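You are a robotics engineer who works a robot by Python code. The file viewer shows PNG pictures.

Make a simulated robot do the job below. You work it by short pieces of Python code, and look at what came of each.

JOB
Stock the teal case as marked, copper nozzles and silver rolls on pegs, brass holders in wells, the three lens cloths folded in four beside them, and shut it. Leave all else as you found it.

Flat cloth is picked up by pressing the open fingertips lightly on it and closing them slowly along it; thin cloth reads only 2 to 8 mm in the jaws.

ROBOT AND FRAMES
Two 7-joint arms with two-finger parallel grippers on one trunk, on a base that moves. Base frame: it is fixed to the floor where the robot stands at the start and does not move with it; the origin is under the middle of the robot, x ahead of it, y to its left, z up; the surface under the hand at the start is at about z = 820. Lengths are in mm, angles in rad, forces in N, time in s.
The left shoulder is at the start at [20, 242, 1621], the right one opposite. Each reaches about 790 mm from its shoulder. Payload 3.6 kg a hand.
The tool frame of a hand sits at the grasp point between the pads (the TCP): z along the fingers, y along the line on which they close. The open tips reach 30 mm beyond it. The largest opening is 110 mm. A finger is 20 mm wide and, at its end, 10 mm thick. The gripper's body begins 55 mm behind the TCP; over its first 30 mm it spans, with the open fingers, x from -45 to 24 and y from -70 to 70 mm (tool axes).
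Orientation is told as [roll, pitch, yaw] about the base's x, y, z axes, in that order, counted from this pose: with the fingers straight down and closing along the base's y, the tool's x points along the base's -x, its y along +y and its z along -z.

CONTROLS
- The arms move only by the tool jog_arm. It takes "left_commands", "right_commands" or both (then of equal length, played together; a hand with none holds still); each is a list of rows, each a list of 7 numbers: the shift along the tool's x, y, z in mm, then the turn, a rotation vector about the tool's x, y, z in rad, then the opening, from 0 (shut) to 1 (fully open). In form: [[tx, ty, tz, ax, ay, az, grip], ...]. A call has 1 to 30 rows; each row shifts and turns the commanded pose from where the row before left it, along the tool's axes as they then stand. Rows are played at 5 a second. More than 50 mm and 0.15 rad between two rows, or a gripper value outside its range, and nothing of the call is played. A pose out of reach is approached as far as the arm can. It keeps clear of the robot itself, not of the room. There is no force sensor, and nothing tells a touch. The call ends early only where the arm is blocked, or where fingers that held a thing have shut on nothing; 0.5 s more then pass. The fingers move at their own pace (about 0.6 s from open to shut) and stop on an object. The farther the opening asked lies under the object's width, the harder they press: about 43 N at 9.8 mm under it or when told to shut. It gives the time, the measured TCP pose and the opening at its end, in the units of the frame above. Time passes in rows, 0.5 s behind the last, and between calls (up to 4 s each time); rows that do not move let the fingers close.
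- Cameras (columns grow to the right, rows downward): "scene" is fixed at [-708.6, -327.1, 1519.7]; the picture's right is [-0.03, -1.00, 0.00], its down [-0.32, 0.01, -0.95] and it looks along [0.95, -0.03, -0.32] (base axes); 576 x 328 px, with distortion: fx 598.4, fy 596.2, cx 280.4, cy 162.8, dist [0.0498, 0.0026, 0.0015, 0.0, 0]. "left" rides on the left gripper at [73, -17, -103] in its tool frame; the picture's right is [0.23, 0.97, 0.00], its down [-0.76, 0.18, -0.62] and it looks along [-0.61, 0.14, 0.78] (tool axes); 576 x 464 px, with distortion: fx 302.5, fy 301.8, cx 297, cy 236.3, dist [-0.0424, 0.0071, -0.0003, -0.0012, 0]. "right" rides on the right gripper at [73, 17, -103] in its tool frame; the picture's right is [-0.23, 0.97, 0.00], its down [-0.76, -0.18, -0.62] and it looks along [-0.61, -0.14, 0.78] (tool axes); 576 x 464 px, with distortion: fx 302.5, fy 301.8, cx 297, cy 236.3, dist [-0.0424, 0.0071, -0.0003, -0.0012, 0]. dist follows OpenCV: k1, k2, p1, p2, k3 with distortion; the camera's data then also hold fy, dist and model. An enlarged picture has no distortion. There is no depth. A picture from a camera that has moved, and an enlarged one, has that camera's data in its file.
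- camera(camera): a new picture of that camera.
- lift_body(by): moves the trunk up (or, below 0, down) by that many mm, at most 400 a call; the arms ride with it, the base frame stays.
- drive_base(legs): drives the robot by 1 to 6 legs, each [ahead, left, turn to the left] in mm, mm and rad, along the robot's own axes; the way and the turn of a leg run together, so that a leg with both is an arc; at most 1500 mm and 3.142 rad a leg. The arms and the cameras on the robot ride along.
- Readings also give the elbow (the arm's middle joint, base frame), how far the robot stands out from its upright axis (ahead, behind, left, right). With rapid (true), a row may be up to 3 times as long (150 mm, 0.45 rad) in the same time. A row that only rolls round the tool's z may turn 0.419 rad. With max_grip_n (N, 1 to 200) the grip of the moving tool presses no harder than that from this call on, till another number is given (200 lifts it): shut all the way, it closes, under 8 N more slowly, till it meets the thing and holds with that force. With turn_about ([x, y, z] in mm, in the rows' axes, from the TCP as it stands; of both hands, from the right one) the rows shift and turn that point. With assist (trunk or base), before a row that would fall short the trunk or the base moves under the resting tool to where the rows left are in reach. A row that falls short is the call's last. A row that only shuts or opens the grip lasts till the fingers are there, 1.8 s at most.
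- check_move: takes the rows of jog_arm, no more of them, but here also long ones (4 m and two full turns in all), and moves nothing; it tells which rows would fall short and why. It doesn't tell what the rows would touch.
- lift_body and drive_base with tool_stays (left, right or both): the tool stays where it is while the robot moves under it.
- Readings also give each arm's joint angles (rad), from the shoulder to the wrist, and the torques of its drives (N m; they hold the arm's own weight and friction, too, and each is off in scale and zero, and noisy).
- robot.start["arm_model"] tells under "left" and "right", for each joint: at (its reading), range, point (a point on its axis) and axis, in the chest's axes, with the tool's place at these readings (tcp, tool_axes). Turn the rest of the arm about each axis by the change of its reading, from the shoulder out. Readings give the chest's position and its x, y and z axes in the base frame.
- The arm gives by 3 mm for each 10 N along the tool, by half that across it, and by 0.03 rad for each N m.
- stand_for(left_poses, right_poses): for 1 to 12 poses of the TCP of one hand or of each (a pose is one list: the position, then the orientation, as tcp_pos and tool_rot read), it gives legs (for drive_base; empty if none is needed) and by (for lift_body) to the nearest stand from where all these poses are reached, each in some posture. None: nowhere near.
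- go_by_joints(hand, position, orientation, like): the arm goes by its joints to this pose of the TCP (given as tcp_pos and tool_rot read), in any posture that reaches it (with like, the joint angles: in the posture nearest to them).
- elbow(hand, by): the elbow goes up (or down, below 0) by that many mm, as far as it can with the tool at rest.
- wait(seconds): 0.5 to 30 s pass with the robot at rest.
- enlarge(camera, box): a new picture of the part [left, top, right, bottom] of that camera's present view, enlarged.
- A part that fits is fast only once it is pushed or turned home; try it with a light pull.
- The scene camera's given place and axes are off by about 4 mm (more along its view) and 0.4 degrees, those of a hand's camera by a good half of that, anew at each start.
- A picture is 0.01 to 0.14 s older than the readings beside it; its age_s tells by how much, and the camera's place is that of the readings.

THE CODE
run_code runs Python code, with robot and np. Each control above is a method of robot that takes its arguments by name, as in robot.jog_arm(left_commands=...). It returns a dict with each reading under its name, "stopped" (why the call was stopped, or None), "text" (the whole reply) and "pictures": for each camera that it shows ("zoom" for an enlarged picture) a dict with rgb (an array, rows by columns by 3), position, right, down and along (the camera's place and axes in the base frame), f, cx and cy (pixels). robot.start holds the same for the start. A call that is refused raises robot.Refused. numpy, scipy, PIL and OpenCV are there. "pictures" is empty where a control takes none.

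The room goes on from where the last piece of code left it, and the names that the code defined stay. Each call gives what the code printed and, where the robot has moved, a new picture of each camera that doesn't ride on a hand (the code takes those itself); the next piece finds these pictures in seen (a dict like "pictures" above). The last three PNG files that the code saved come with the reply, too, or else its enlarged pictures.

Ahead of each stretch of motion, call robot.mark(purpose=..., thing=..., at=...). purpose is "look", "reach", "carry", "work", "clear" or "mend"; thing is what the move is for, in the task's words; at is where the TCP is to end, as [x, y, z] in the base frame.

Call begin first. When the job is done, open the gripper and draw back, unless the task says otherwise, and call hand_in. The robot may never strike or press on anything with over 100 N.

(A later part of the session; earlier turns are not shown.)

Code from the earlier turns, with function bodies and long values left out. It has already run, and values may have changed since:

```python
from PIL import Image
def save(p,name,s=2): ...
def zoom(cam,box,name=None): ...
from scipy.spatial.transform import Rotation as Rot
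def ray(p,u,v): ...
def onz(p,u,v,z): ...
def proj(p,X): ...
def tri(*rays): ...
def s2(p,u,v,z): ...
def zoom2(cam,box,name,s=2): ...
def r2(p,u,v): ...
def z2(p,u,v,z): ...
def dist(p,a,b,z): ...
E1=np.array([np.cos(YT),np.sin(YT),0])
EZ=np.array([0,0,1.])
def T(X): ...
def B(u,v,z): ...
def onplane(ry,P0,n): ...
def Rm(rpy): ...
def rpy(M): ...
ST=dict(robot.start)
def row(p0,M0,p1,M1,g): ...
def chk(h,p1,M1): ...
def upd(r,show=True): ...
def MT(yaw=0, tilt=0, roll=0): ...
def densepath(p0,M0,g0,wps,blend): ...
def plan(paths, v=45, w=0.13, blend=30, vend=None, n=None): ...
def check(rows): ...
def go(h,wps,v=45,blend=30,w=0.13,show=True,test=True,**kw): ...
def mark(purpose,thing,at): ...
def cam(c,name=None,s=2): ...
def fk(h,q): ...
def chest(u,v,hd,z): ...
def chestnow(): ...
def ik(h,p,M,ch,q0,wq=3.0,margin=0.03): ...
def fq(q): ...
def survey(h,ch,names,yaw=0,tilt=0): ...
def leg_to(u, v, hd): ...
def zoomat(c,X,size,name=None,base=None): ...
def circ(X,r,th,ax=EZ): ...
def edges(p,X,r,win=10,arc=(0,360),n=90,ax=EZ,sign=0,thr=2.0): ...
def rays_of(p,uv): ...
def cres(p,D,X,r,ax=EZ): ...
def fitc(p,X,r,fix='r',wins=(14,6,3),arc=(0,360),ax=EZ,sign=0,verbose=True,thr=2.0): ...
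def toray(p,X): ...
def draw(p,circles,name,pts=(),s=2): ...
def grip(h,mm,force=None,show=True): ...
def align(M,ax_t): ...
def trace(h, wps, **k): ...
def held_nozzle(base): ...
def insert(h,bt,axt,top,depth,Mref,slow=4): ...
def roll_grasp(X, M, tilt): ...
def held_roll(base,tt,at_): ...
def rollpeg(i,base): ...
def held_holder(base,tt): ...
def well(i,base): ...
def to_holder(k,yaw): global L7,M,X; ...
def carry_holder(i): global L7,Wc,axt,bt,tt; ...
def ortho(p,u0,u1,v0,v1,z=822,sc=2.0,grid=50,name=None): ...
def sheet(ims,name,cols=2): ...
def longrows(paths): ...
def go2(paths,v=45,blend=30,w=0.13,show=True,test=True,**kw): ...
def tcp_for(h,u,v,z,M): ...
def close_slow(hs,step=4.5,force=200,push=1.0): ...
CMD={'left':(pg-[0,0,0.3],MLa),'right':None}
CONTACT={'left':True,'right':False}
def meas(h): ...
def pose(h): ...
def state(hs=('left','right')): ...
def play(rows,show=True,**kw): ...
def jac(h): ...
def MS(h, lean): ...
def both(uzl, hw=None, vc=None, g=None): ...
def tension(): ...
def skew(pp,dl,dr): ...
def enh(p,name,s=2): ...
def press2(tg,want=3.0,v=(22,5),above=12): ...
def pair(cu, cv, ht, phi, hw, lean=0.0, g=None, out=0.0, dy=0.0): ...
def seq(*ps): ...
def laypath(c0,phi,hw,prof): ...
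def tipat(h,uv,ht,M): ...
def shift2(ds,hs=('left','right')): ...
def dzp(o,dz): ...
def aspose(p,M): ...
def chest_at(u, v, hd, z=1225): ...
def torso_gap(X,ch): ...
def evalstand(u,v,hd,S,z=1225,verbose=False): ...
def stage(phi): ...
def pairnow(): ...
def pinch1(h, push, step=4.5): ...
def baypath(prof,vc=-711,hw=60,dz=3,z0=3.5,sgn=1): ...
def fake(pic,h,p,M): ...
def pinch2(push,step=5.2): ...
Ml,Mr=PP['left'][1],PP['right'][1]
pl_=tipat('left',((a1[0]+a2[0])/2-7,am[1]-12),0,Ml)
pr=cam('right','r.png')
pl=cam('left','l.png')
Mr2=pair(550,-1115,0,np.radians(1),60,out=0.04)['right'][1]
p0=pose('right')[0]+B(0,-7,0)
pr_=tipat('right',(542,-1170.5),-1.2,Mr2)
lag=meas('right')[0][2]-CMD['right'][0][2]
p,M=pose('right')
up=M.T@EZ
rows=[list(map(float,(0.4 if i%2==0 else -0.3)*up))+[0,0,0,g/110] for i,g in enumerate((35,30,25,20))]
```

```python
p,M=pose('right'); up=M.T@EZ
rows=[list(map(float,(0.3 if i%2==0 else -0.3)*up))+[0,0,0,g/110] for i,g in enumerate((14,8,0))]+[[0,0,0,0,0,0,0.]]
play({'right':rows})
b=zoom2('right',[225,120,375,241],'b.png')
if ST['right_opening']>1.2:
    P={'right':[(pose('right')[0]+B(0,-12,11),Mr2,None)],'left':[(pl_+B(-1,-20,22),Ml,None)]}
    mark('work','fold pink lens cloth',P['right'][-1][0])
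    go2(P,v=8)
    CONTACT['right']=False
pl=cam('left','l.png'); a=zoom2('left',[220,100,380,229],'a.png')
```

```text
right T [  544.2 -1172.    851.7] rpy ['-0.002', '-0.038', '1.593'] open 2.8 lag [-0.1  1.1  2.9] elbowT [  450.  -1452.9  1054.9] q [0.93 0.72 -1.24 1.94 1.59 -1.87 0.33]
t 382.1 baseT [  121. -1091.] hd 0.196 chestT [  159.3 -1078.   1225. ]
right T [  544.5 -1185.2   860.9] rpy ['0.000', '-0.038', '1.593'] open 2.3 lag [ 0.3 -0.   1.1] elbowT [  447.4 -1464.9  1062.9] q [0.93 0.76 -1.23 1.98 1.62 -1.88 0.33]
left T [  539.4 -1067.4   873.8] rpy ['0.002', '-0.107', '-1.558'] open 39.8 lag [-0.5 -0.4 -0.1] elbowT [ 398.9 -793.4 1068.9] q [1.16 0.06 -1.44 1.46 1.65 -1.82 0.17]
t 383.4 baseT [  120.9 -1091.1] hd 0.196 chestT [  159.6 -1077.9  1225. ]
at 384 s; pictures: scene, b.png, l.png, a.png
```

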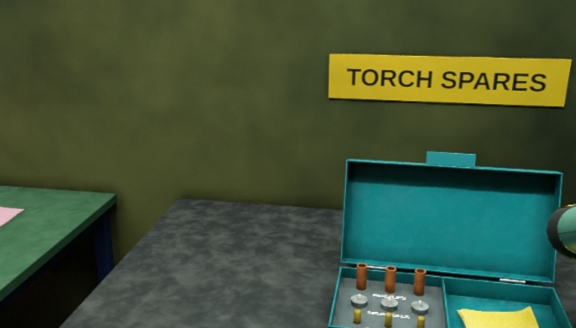

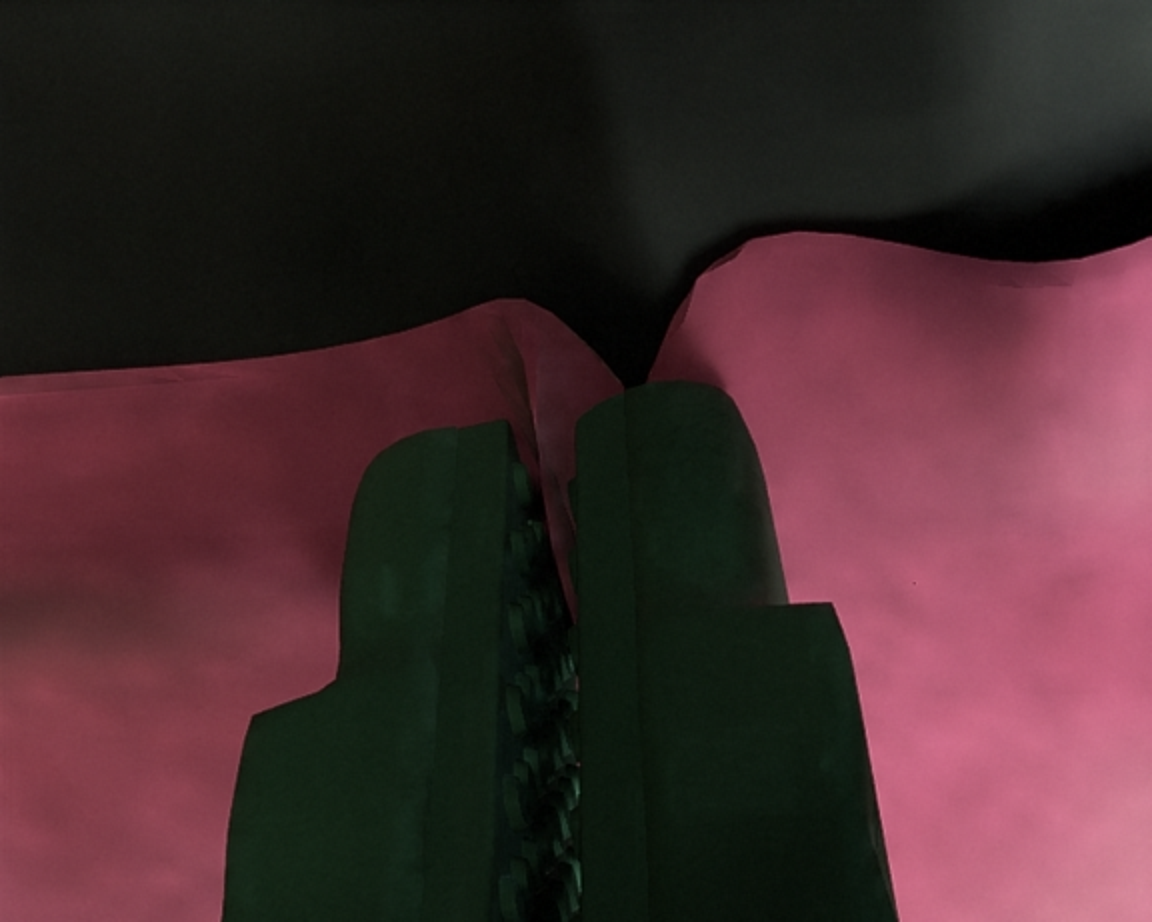

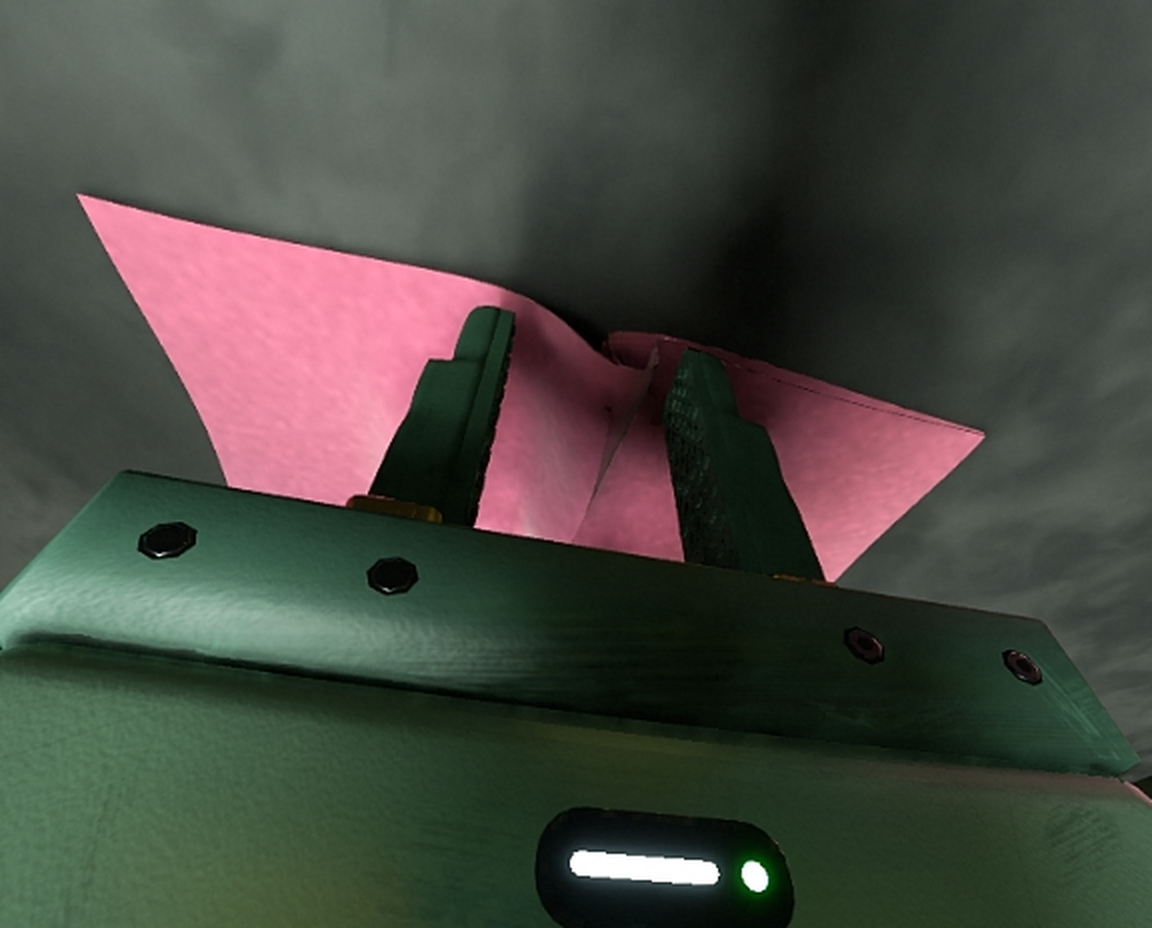

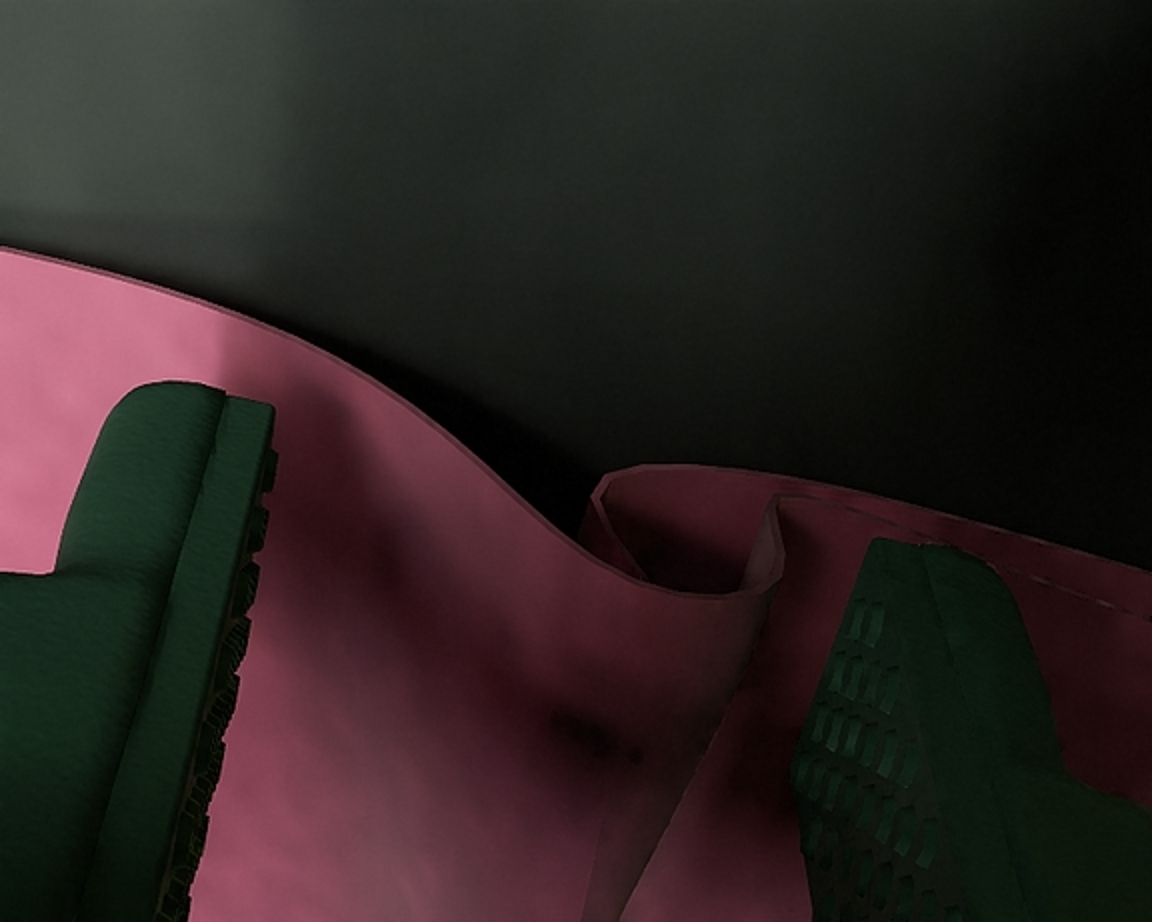

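```python
pr=cam('right','r.png'); b=zoom2('left',[270,145,350,209],'b.png')
sheet([ortho(pl,360,740,-1250,-990,sc=2),ortho(pr,360,740,-1250,-990,sc=2)],'c.png')
print(T(z2(pl,76,193,822.5)),T(z2(pl,986,433,822)),T(z2(a,200,293,823)),T(z2(a,1000,530,821.5)),T(z2(a,1000,567,823)),T(z2(a,595,490,823)))
```

```text
[  409.  -1063.9   822.5] [  667.1 -1074.2   822. ] [  511.  -1062.3   823. ] [  575.1 -1067.2   821.5] [  575.8 -1069.5   823. ] [  542.9 -1070.9   823. ]
at 384 s; pictures: r.png, b.png, c.png
```

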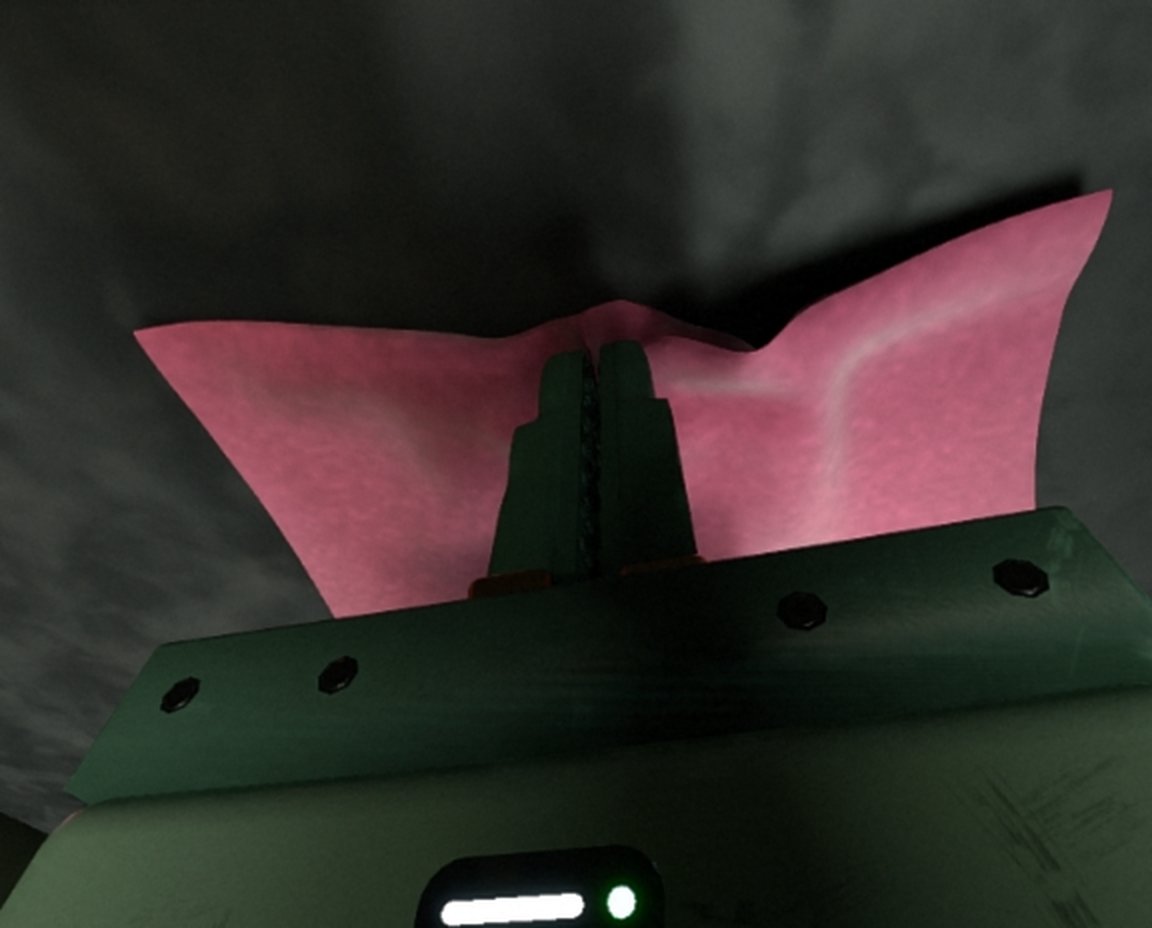

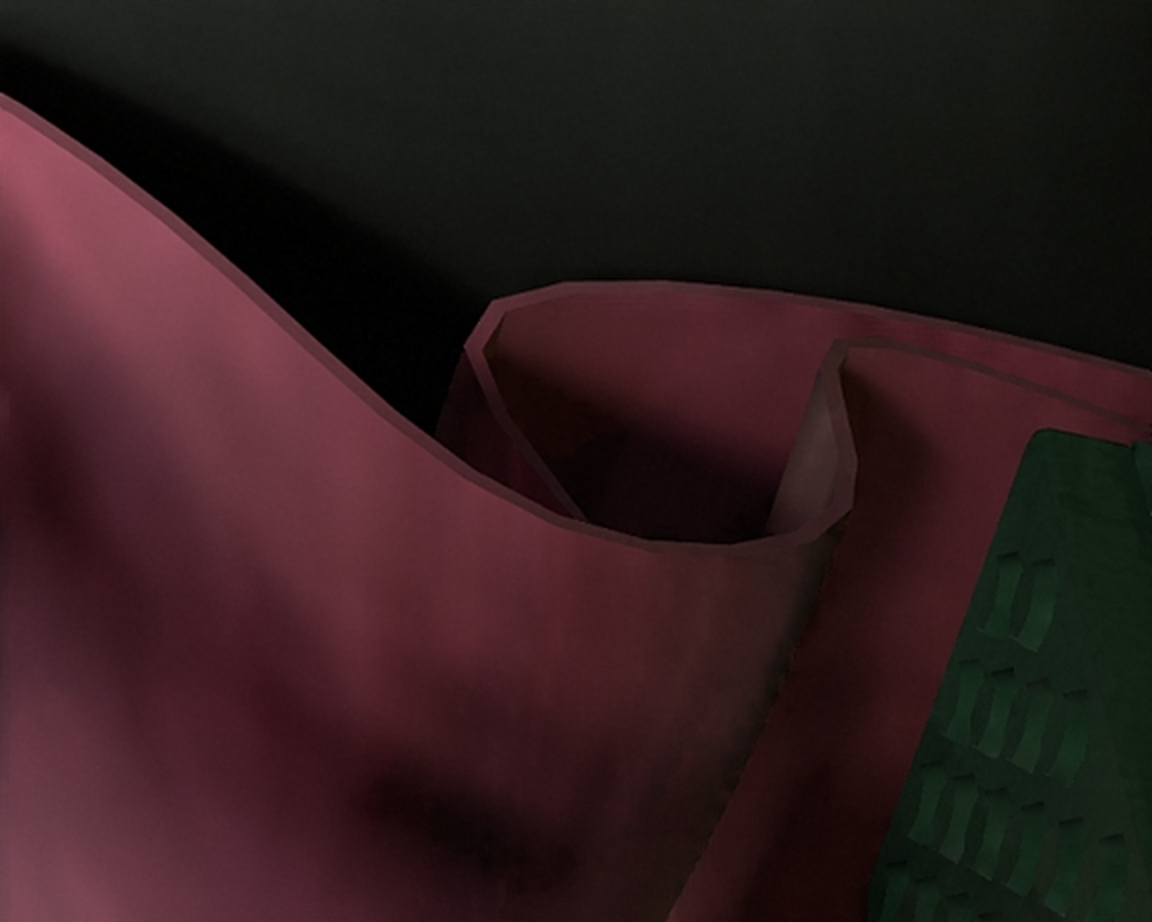

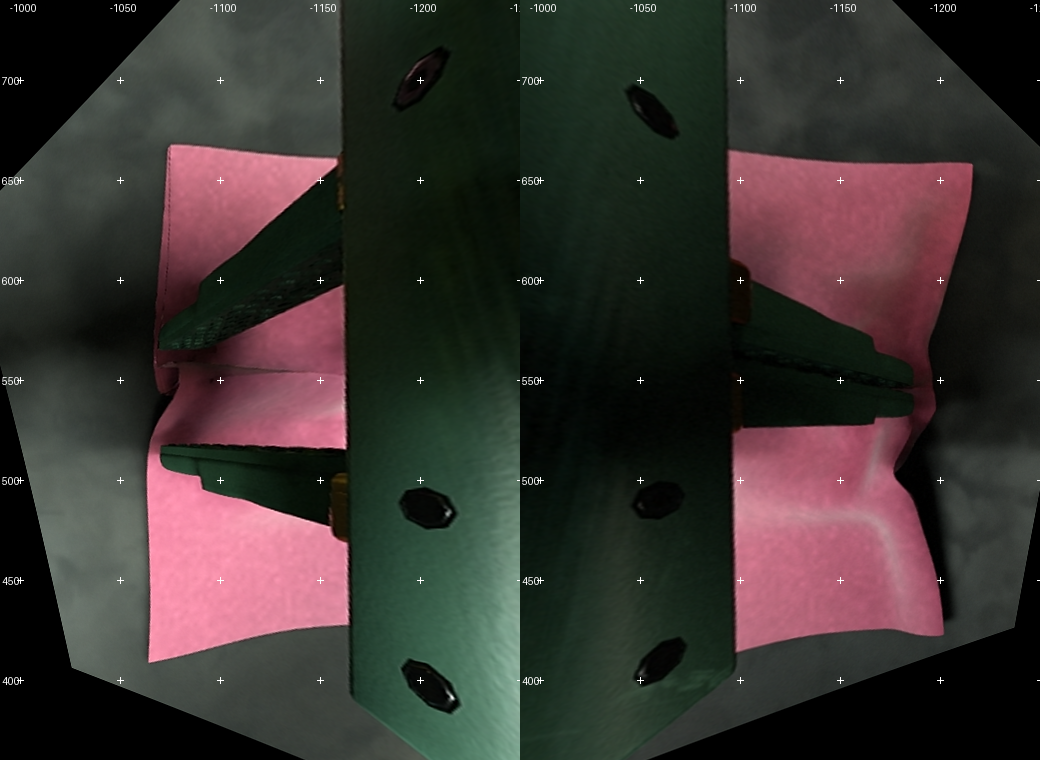

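```python
Ml2=pair(550,-1115,0,np.radians(0),60,out=0.12)['left'][1]
pl_=tipat('left',(547.5,-1080),0,Ml2)
W=[(pl_+[0,0,20],Ml2,44/110),(pl_+[0,0,8],Ml2,44/110),(pl_,Ml2,44/110)]
print(check(plan({'left':W},v=[12,12,5],blend=3)))
mark('reach','pink lens cloth',pl_)
go('left',W,v=[12,12,5],blend=3)
CONTACT['left']=True
lag=meas('left')[0][2]-CMD['left'][0][2]; print(lag)
a=zoom2('left',[220,100,380,229],'a.png')
```

```text
every row is in reach
left T [  548.9 -1078.8   854.8] rpy ['-0.003', '-0.115', '-1.567'] open 43.7 lag [0.4 0.2 3. ] elbowT [ 397.  -811.3 1061. ] q [1.13 0.00 -1.43 1.34 1.60 -1.76 0.07]
t 384.7 baseT [  120.9 -1091.1] hd 0.196 chestT [  158.6 -1078.   1225.2]
3.0157409243839766
at 385 s; pictures: scene, a.png
```

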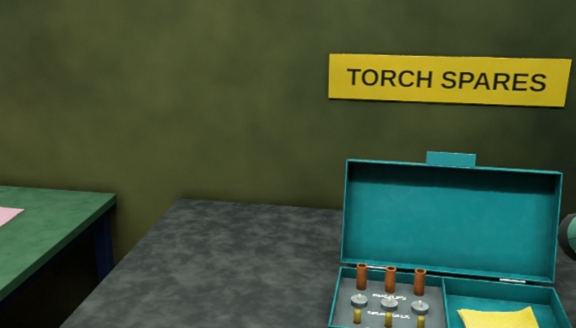

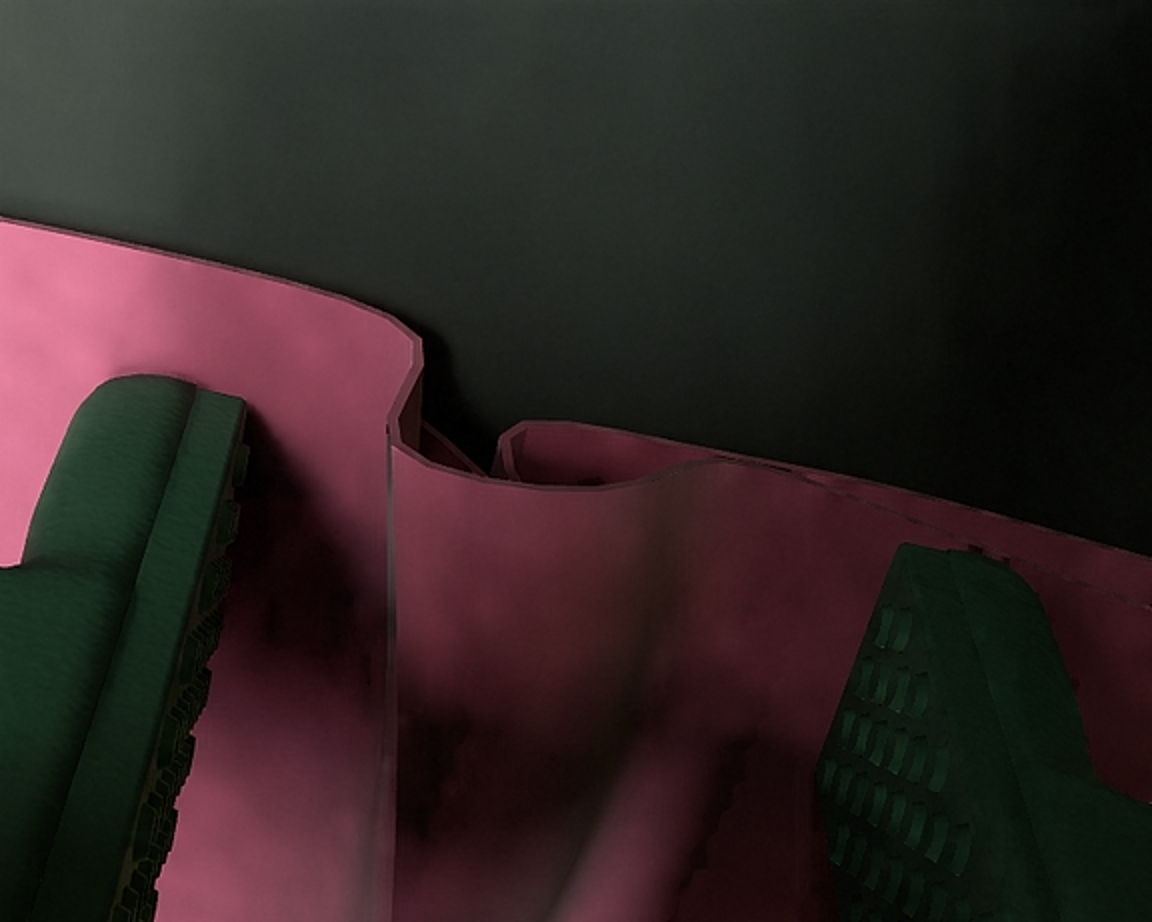

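```python
p,M=pose('left'); up=M.T@EZ
rows=[list(map(float,(0.4 if i%2==0 else -0.3)*up))+[0,0,0,g/110] for i,g in enumerate((38,32,26,20,14,8,0))]+[[0,0,0,0,0,0,0.]]
play({'left':rows})
pl=cam('left','l.png'); a=zoom2('left',[240,120,360,217],'a.png')
print(T(z2(pl,598,325,823)))
```

```text
left T [  549.3 -1079.1   854.9] rpy ['-0.003', '-0.115', '-1.569'] open 3.9 lag [ 0.8 -0.2  2.4] elbowT [ 397.  -811.3 1061. ] q [1.13 0.00 -1.43 1.34 1.60 -1.76 0.07]
t 392.5 baseT [  120.9 -1091.1] hd 0.196 chestT [  159.1 -1077.9  1225. ]
[  547.3 -1068.9   823. ]
at 393 s; pictures: scene, l.png, a.png
```

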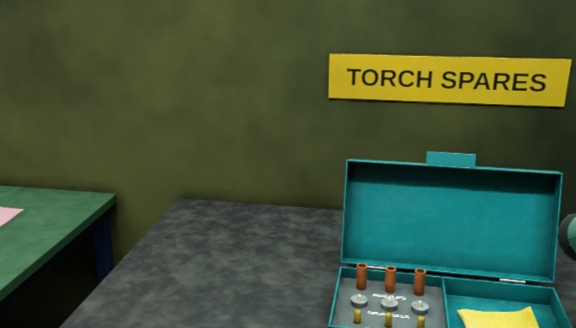

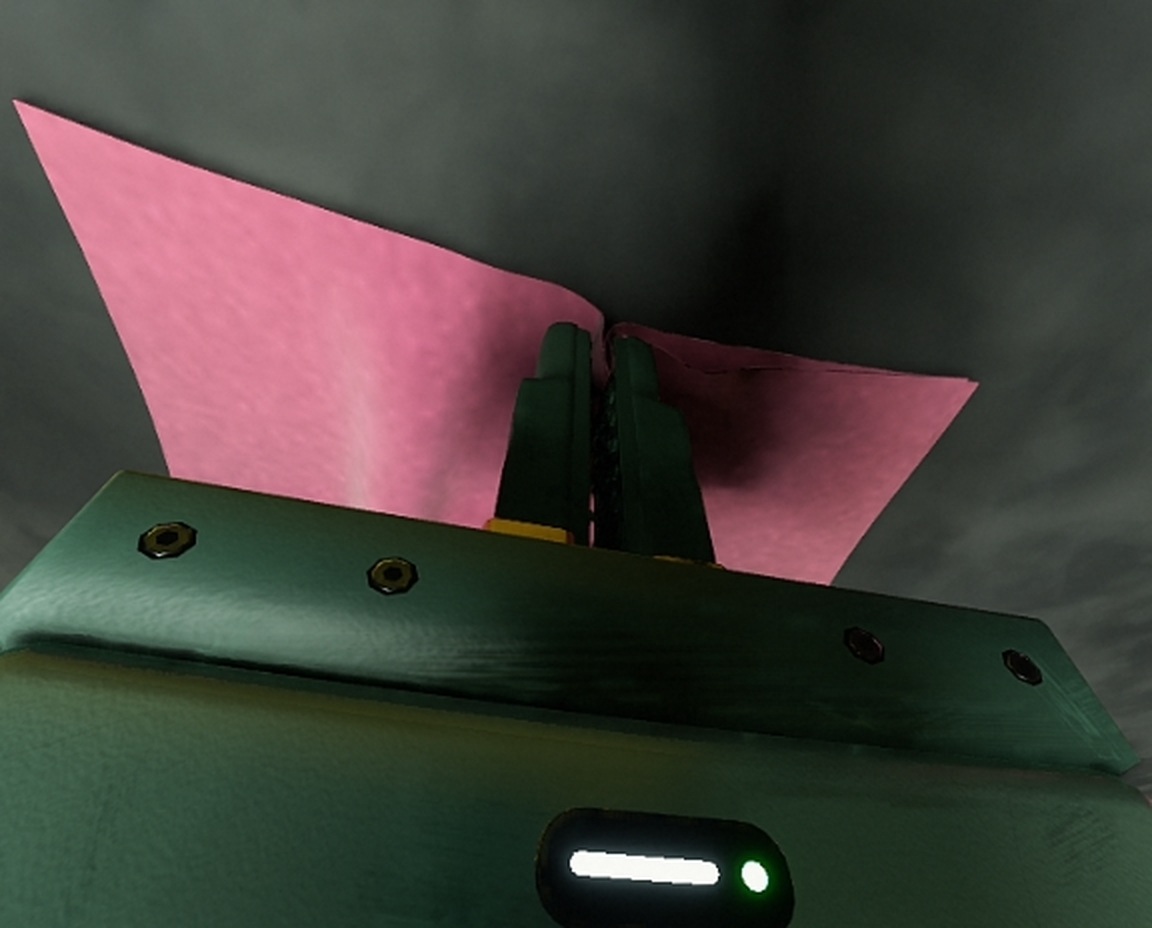

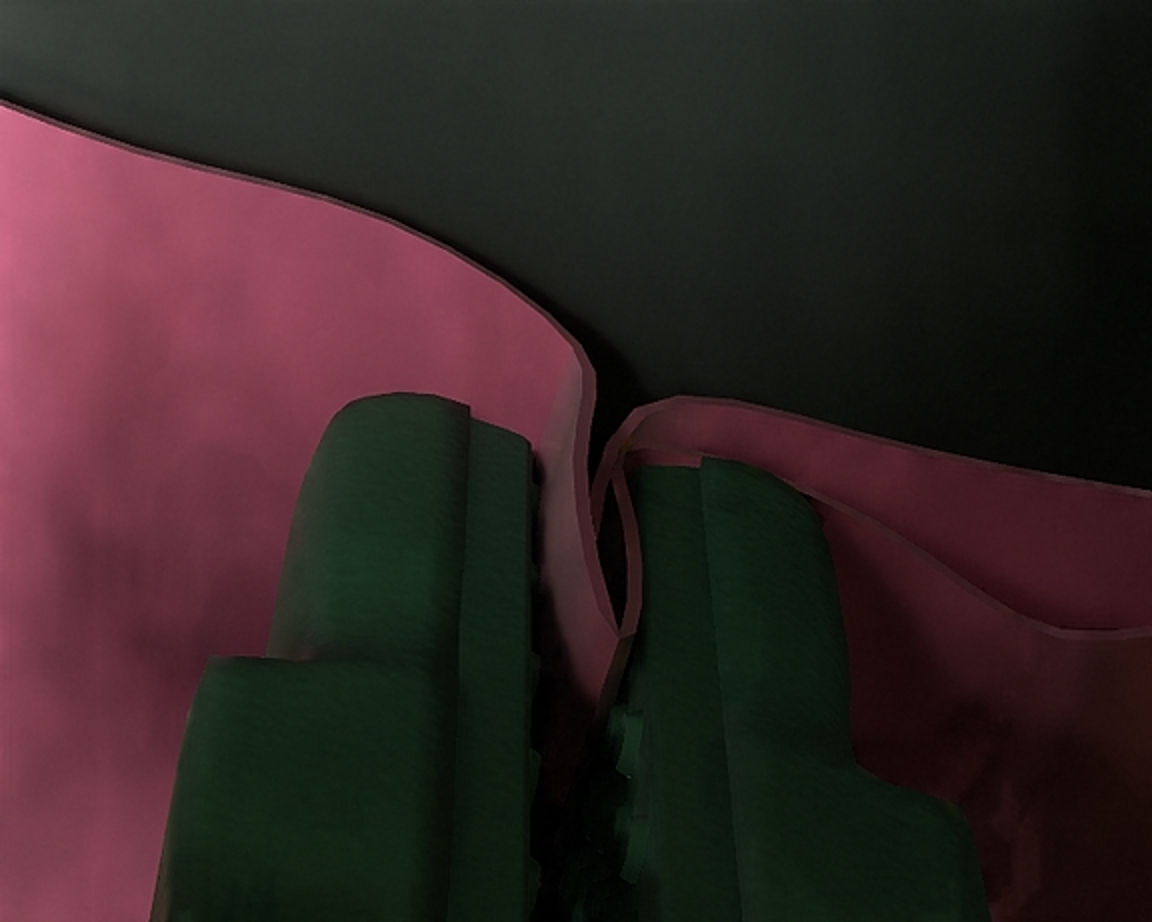

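```python
print('near',T(z2(pl,13,99,823)),'far',T(z2(pl,979,382,822)))
tips={h:T(meas(h)[0]+30*meas(h)[1][:,2]) for h in ('left','right')}; print(tips)
cc=(tips['left']+tips['right'])/2; dd=tips['left']-tips['right']; ph4=np.arctan2(-dd[0],dd[1]); hw4=np.hypot(*dd[:2])/2+0.5; print(cc,np.degrees(ph4),hw4)
DZ={'left':-4,'right':4}
P=seq(dzp(pair(cc[0],cc[1],40,ph4,hw4,out=0.11,dy=0.04),DZ),dzp(pair(cc[0]-3,cc[1]+8,138,ph4/2,hw4,out=0.11,dy=0.02),DZ),dzp(pair(528,-1035,192,0,hw4,out=0.11),DZ))
mark('work','fold pink lens cloth',P['left'][-1][0])
go2(P,v=[22,32,38],blend=25)
CONTACT['left']=CONTACT['right']=False
tension()
a=zoom2('left',[200,50,400,211],'a.png'); b=zoom2('right',[200,50,400,211],'b.png')
```

```text
near [  427.9 -1047.5   823. ] far [  644.6 -1061.    822. ]
{'left': array([  549.2, -1082.6,   825.1]), 'right': array([  544.4, -1183.9,   830.9])}
[  546.8 -1133.2   828. ] -2.7136469203298907 51.20001719932802
left T [ 528.9 -981.1 1040.4] rpy ['-0.002', '-0.112', '-1.571'] open 3.9 lag [ 0.9 -0.6  0.6] elbowT [ 409.5 -702.  1175.1] q [1.51 0.34 -1.34 1.81 2.17 -2.06 0.37]
right T [  529.6 -1089.1  1045.1] rpy ['0.003', '-0.110', '1.565'] open 2.3 lag [ 1.6  0.4 -0.2] elbowT [  524.6 -1391.5  1167. ] q [1.46 0.55 -1.27 2.05 2.19 -2.11 0.82]
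t 394.8 baseT [  120.9 -1091.1] hd 0.195 chestT [  159.9 -1078.   1224.1]
push (u,v) N [array([-0.3,  0.6]), array([0.4, 0.9])]
at 395 s; pictures: scene, a.png, b.png
```

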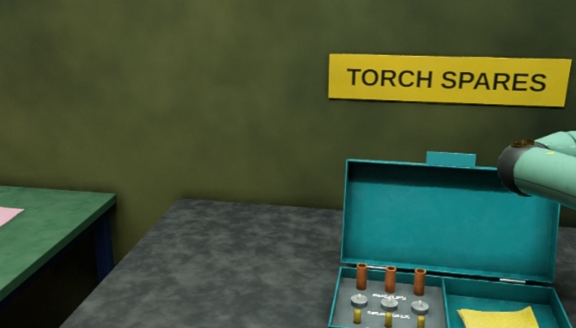

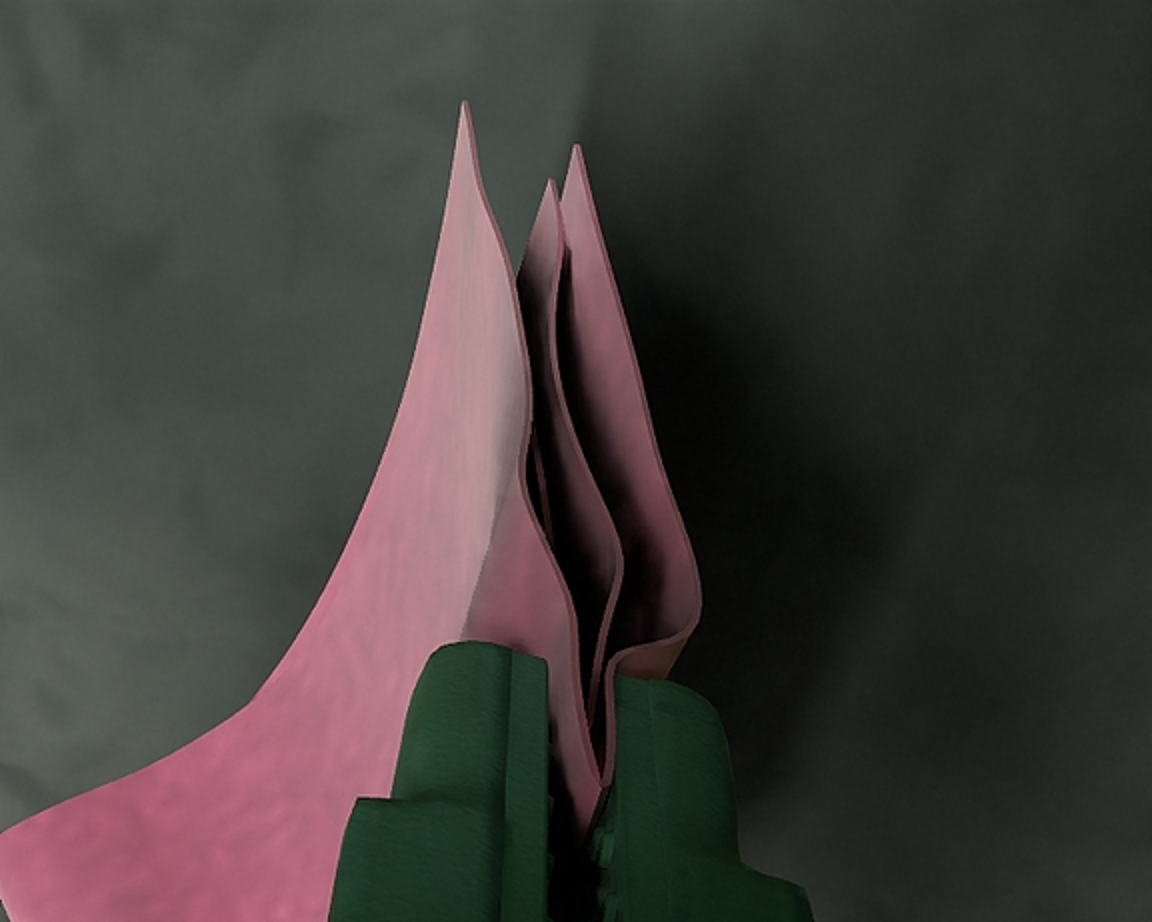

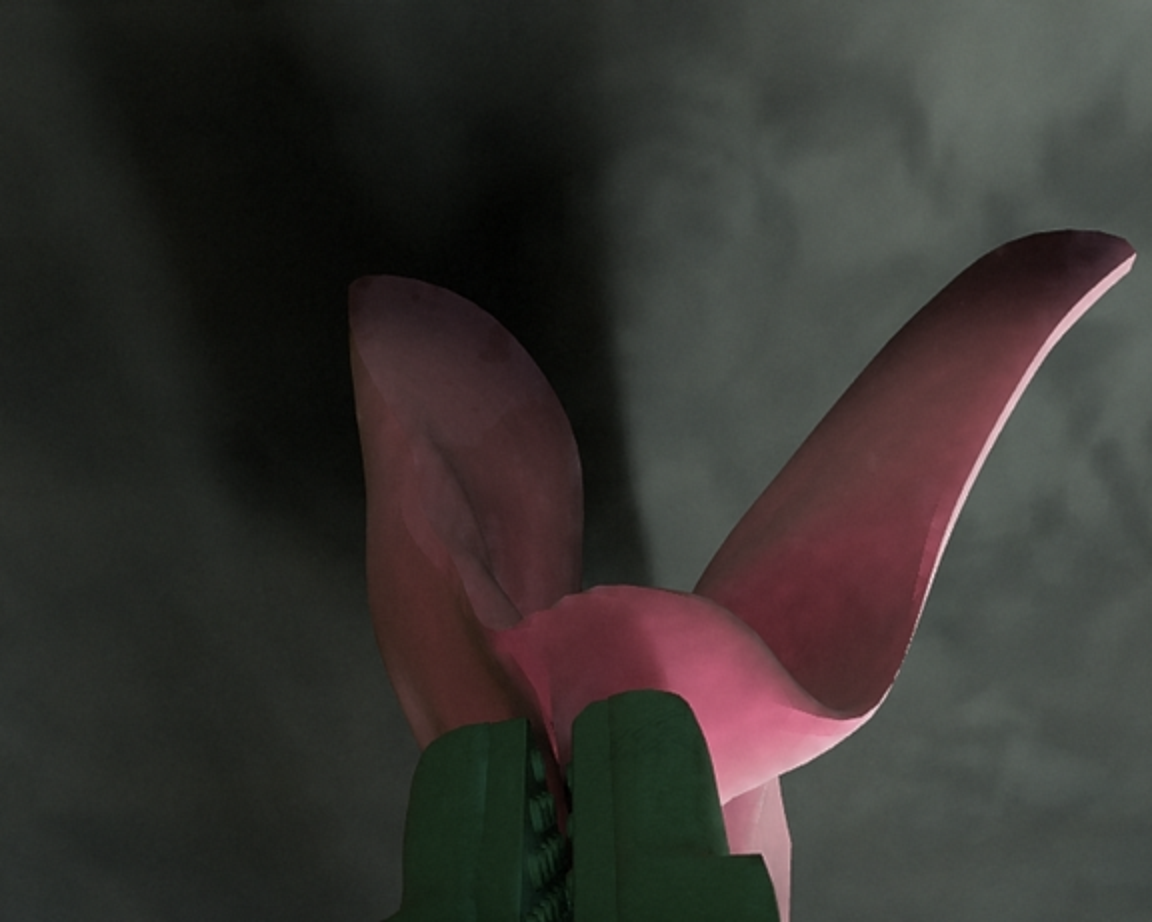

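```python
P=baypath([(640,175,0.15,1,None),(712,140,0.28,1,None),(600,108,0.3,0.95,None),(520,58,0.3,0.7,None),(455,12,0.25,0.2,None),(430,6,0.18,0.1,None)],vc=-1080,hw=hw4,dz=4,z0=0,sgn=1)
def setout(P,d):
    return {h:[(w[0],Rot.from_rotvec(-s*d*E1).as_matrix()@w[1],w[2]) for w in P[h]] for h,s in (('left',1),('right',-1))}
t=check(plan(P,v=[40,30,28,28,24,15],blend=14)); print(t); trace('left',P['left'])
if 'every row' in t:
    mark('mend','pink lens cloth',P['left'][-1][0])
    go2(P,v=[40,30,28,28,24,15],blend=14)
    pl=cam('left','l.png'); pr=cam('right','r.png')
    sheet([ortho(pl,380,640,-1200,-960,z=826,sc=2.4),ortho(pr,380,640,-1200,-960,z=826,sc=2.4)],'c.png')
```

```text
every row is in reach
   [  635.5 -1025.8  1022.5] [1.48 0.08 -1.32 1.34 1.87 -1.93 0.07] err 0 [ 433.4 -779.7 1165.3]
   [  703.7 -1025.9   986.7] [1.45 -0.04 -1.33 1.03 1.60 -1.67 -0.22] err 0 [ 435.8 -814.8 1154.4]
   [  592.4 -1026.    954.7] [1.36 0.20 -1.46 1.66 1.54 -1.74 0.22] err 0 [ 414.2 -745.6 1124.8]
   [  514.  -1026.    905.7] [1.24 0.27 -1.57 1.92 1.39 -1.77 0.43] err 0 [ 392.1 -726.  1089.8]
   [  451.5 -1026.    862.1] [1.14 0.30 -1.66 2.02 1.29 -1.78 0.55] err 0 [ 371.6 -720.4 1059.1]
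   [  428.6 -1026.    857. ] [1.12 0.31 -1.68 2.05 1.34 -1.79 0.57] err 0 [ 369.1 -719.3 1056.3]
left T [  428.6 -1024.4   857.2] rpy ['0.178', '-0.095', '-1.569'] open 3.9 lag [0.  1.6 0.2] elbowT [ 349.2 -720.5 1031. ] q [1.01 0.32 -1.56 2.05 1.34 -1.91 0.54]
right T [  419.9 -1133.6   855.7] rpy ['-0.183', '-0.096', '1.572'] open 1.8 lag [-0.7  0.4  0.4] elbowT [  425.8 -1436.9  1016.9] q [0.79 0.64 -1.45 2.34 1.25 -2.06 0.89]
t 400.2 baseT [  121. -1091.] hd 0.196 chestT [  159.5 -1077.8  1225. ]
at 400 s; pictures: scene, l.png, r.png, c.png
```

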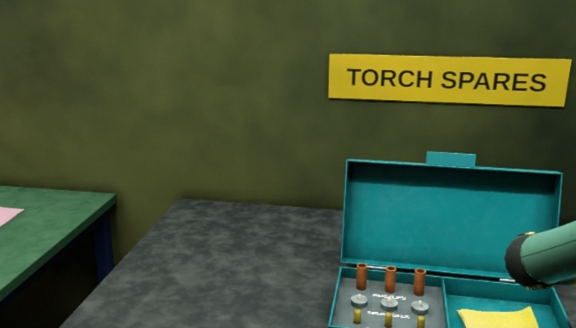

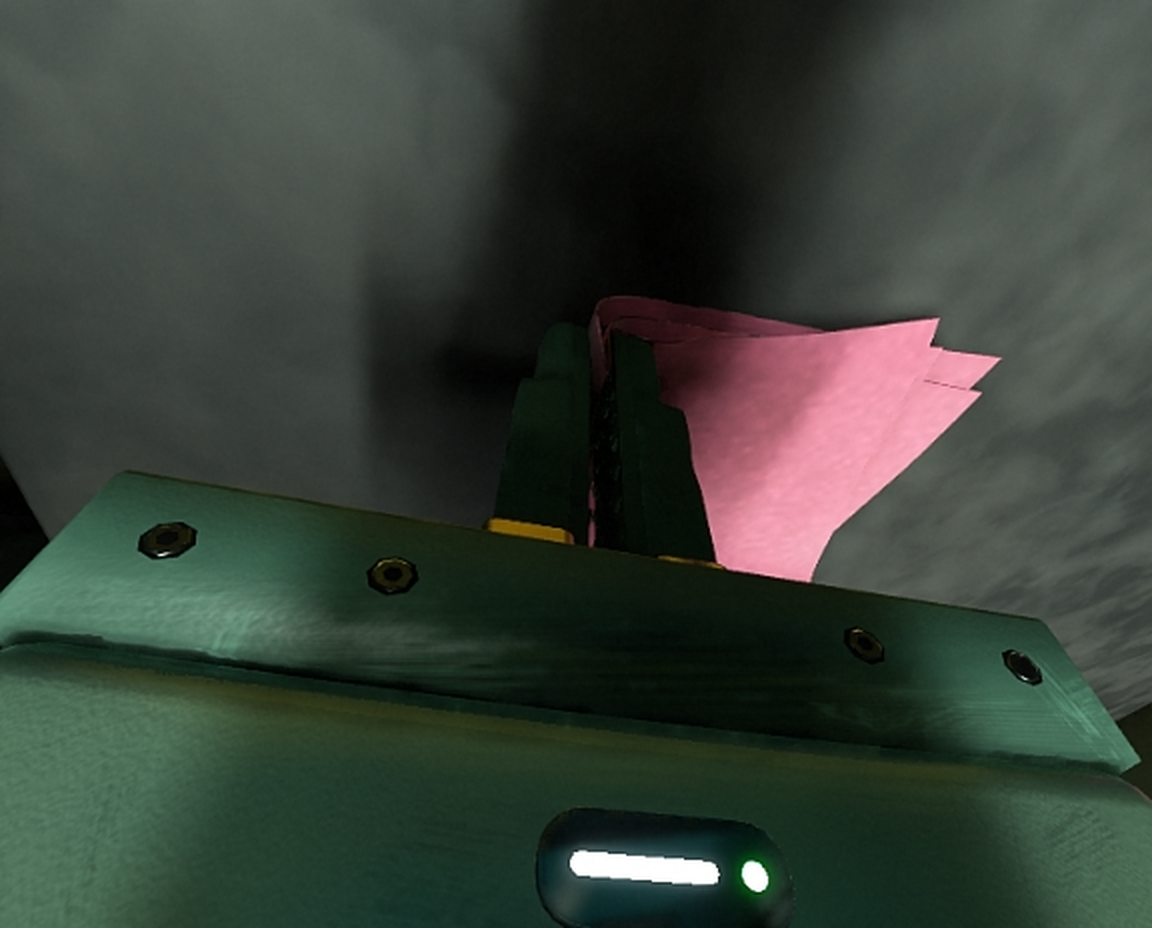

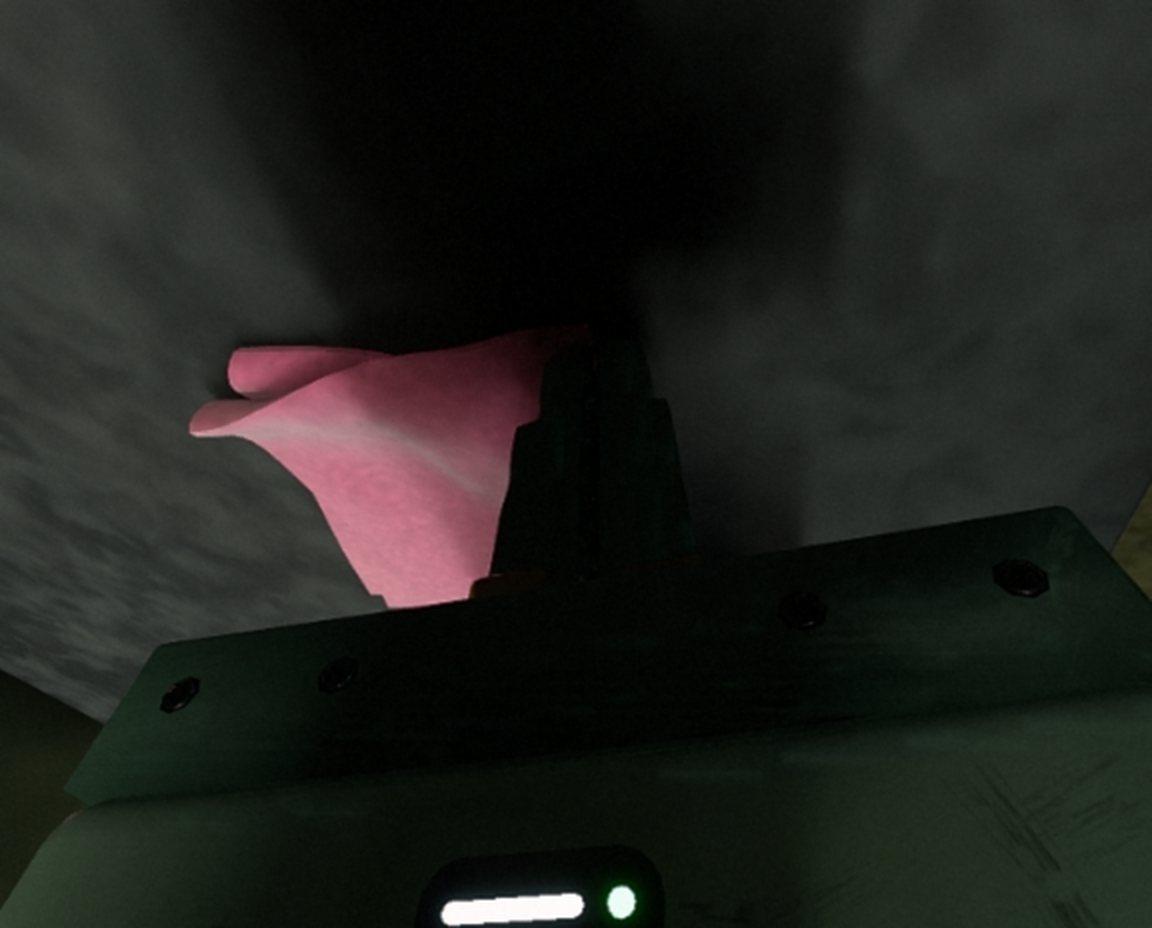

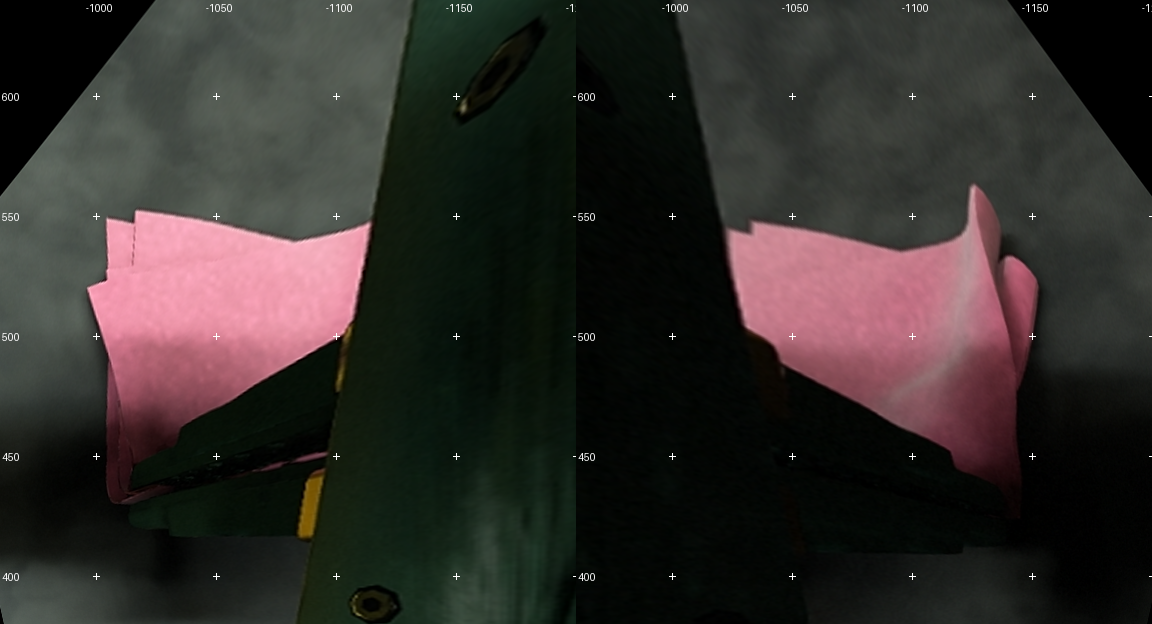

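```python
def gam(p,name,g=0.45,s=2):
    x=(255*(p['rgb']/255.)**g).astype('u1'); Image.fromarray(x).resize((x.shape[1]*s,x.shape[0]*s),Image.BICUBIC).save(name)
b=zoom('right',[200,130,340,243]); gam(b,'b.png')
b2=zoom('right',[85,140,235,261]); gam(b2,'a.png',0.7)
```

```text
at 400 s; pictures: b.png, a.png
```

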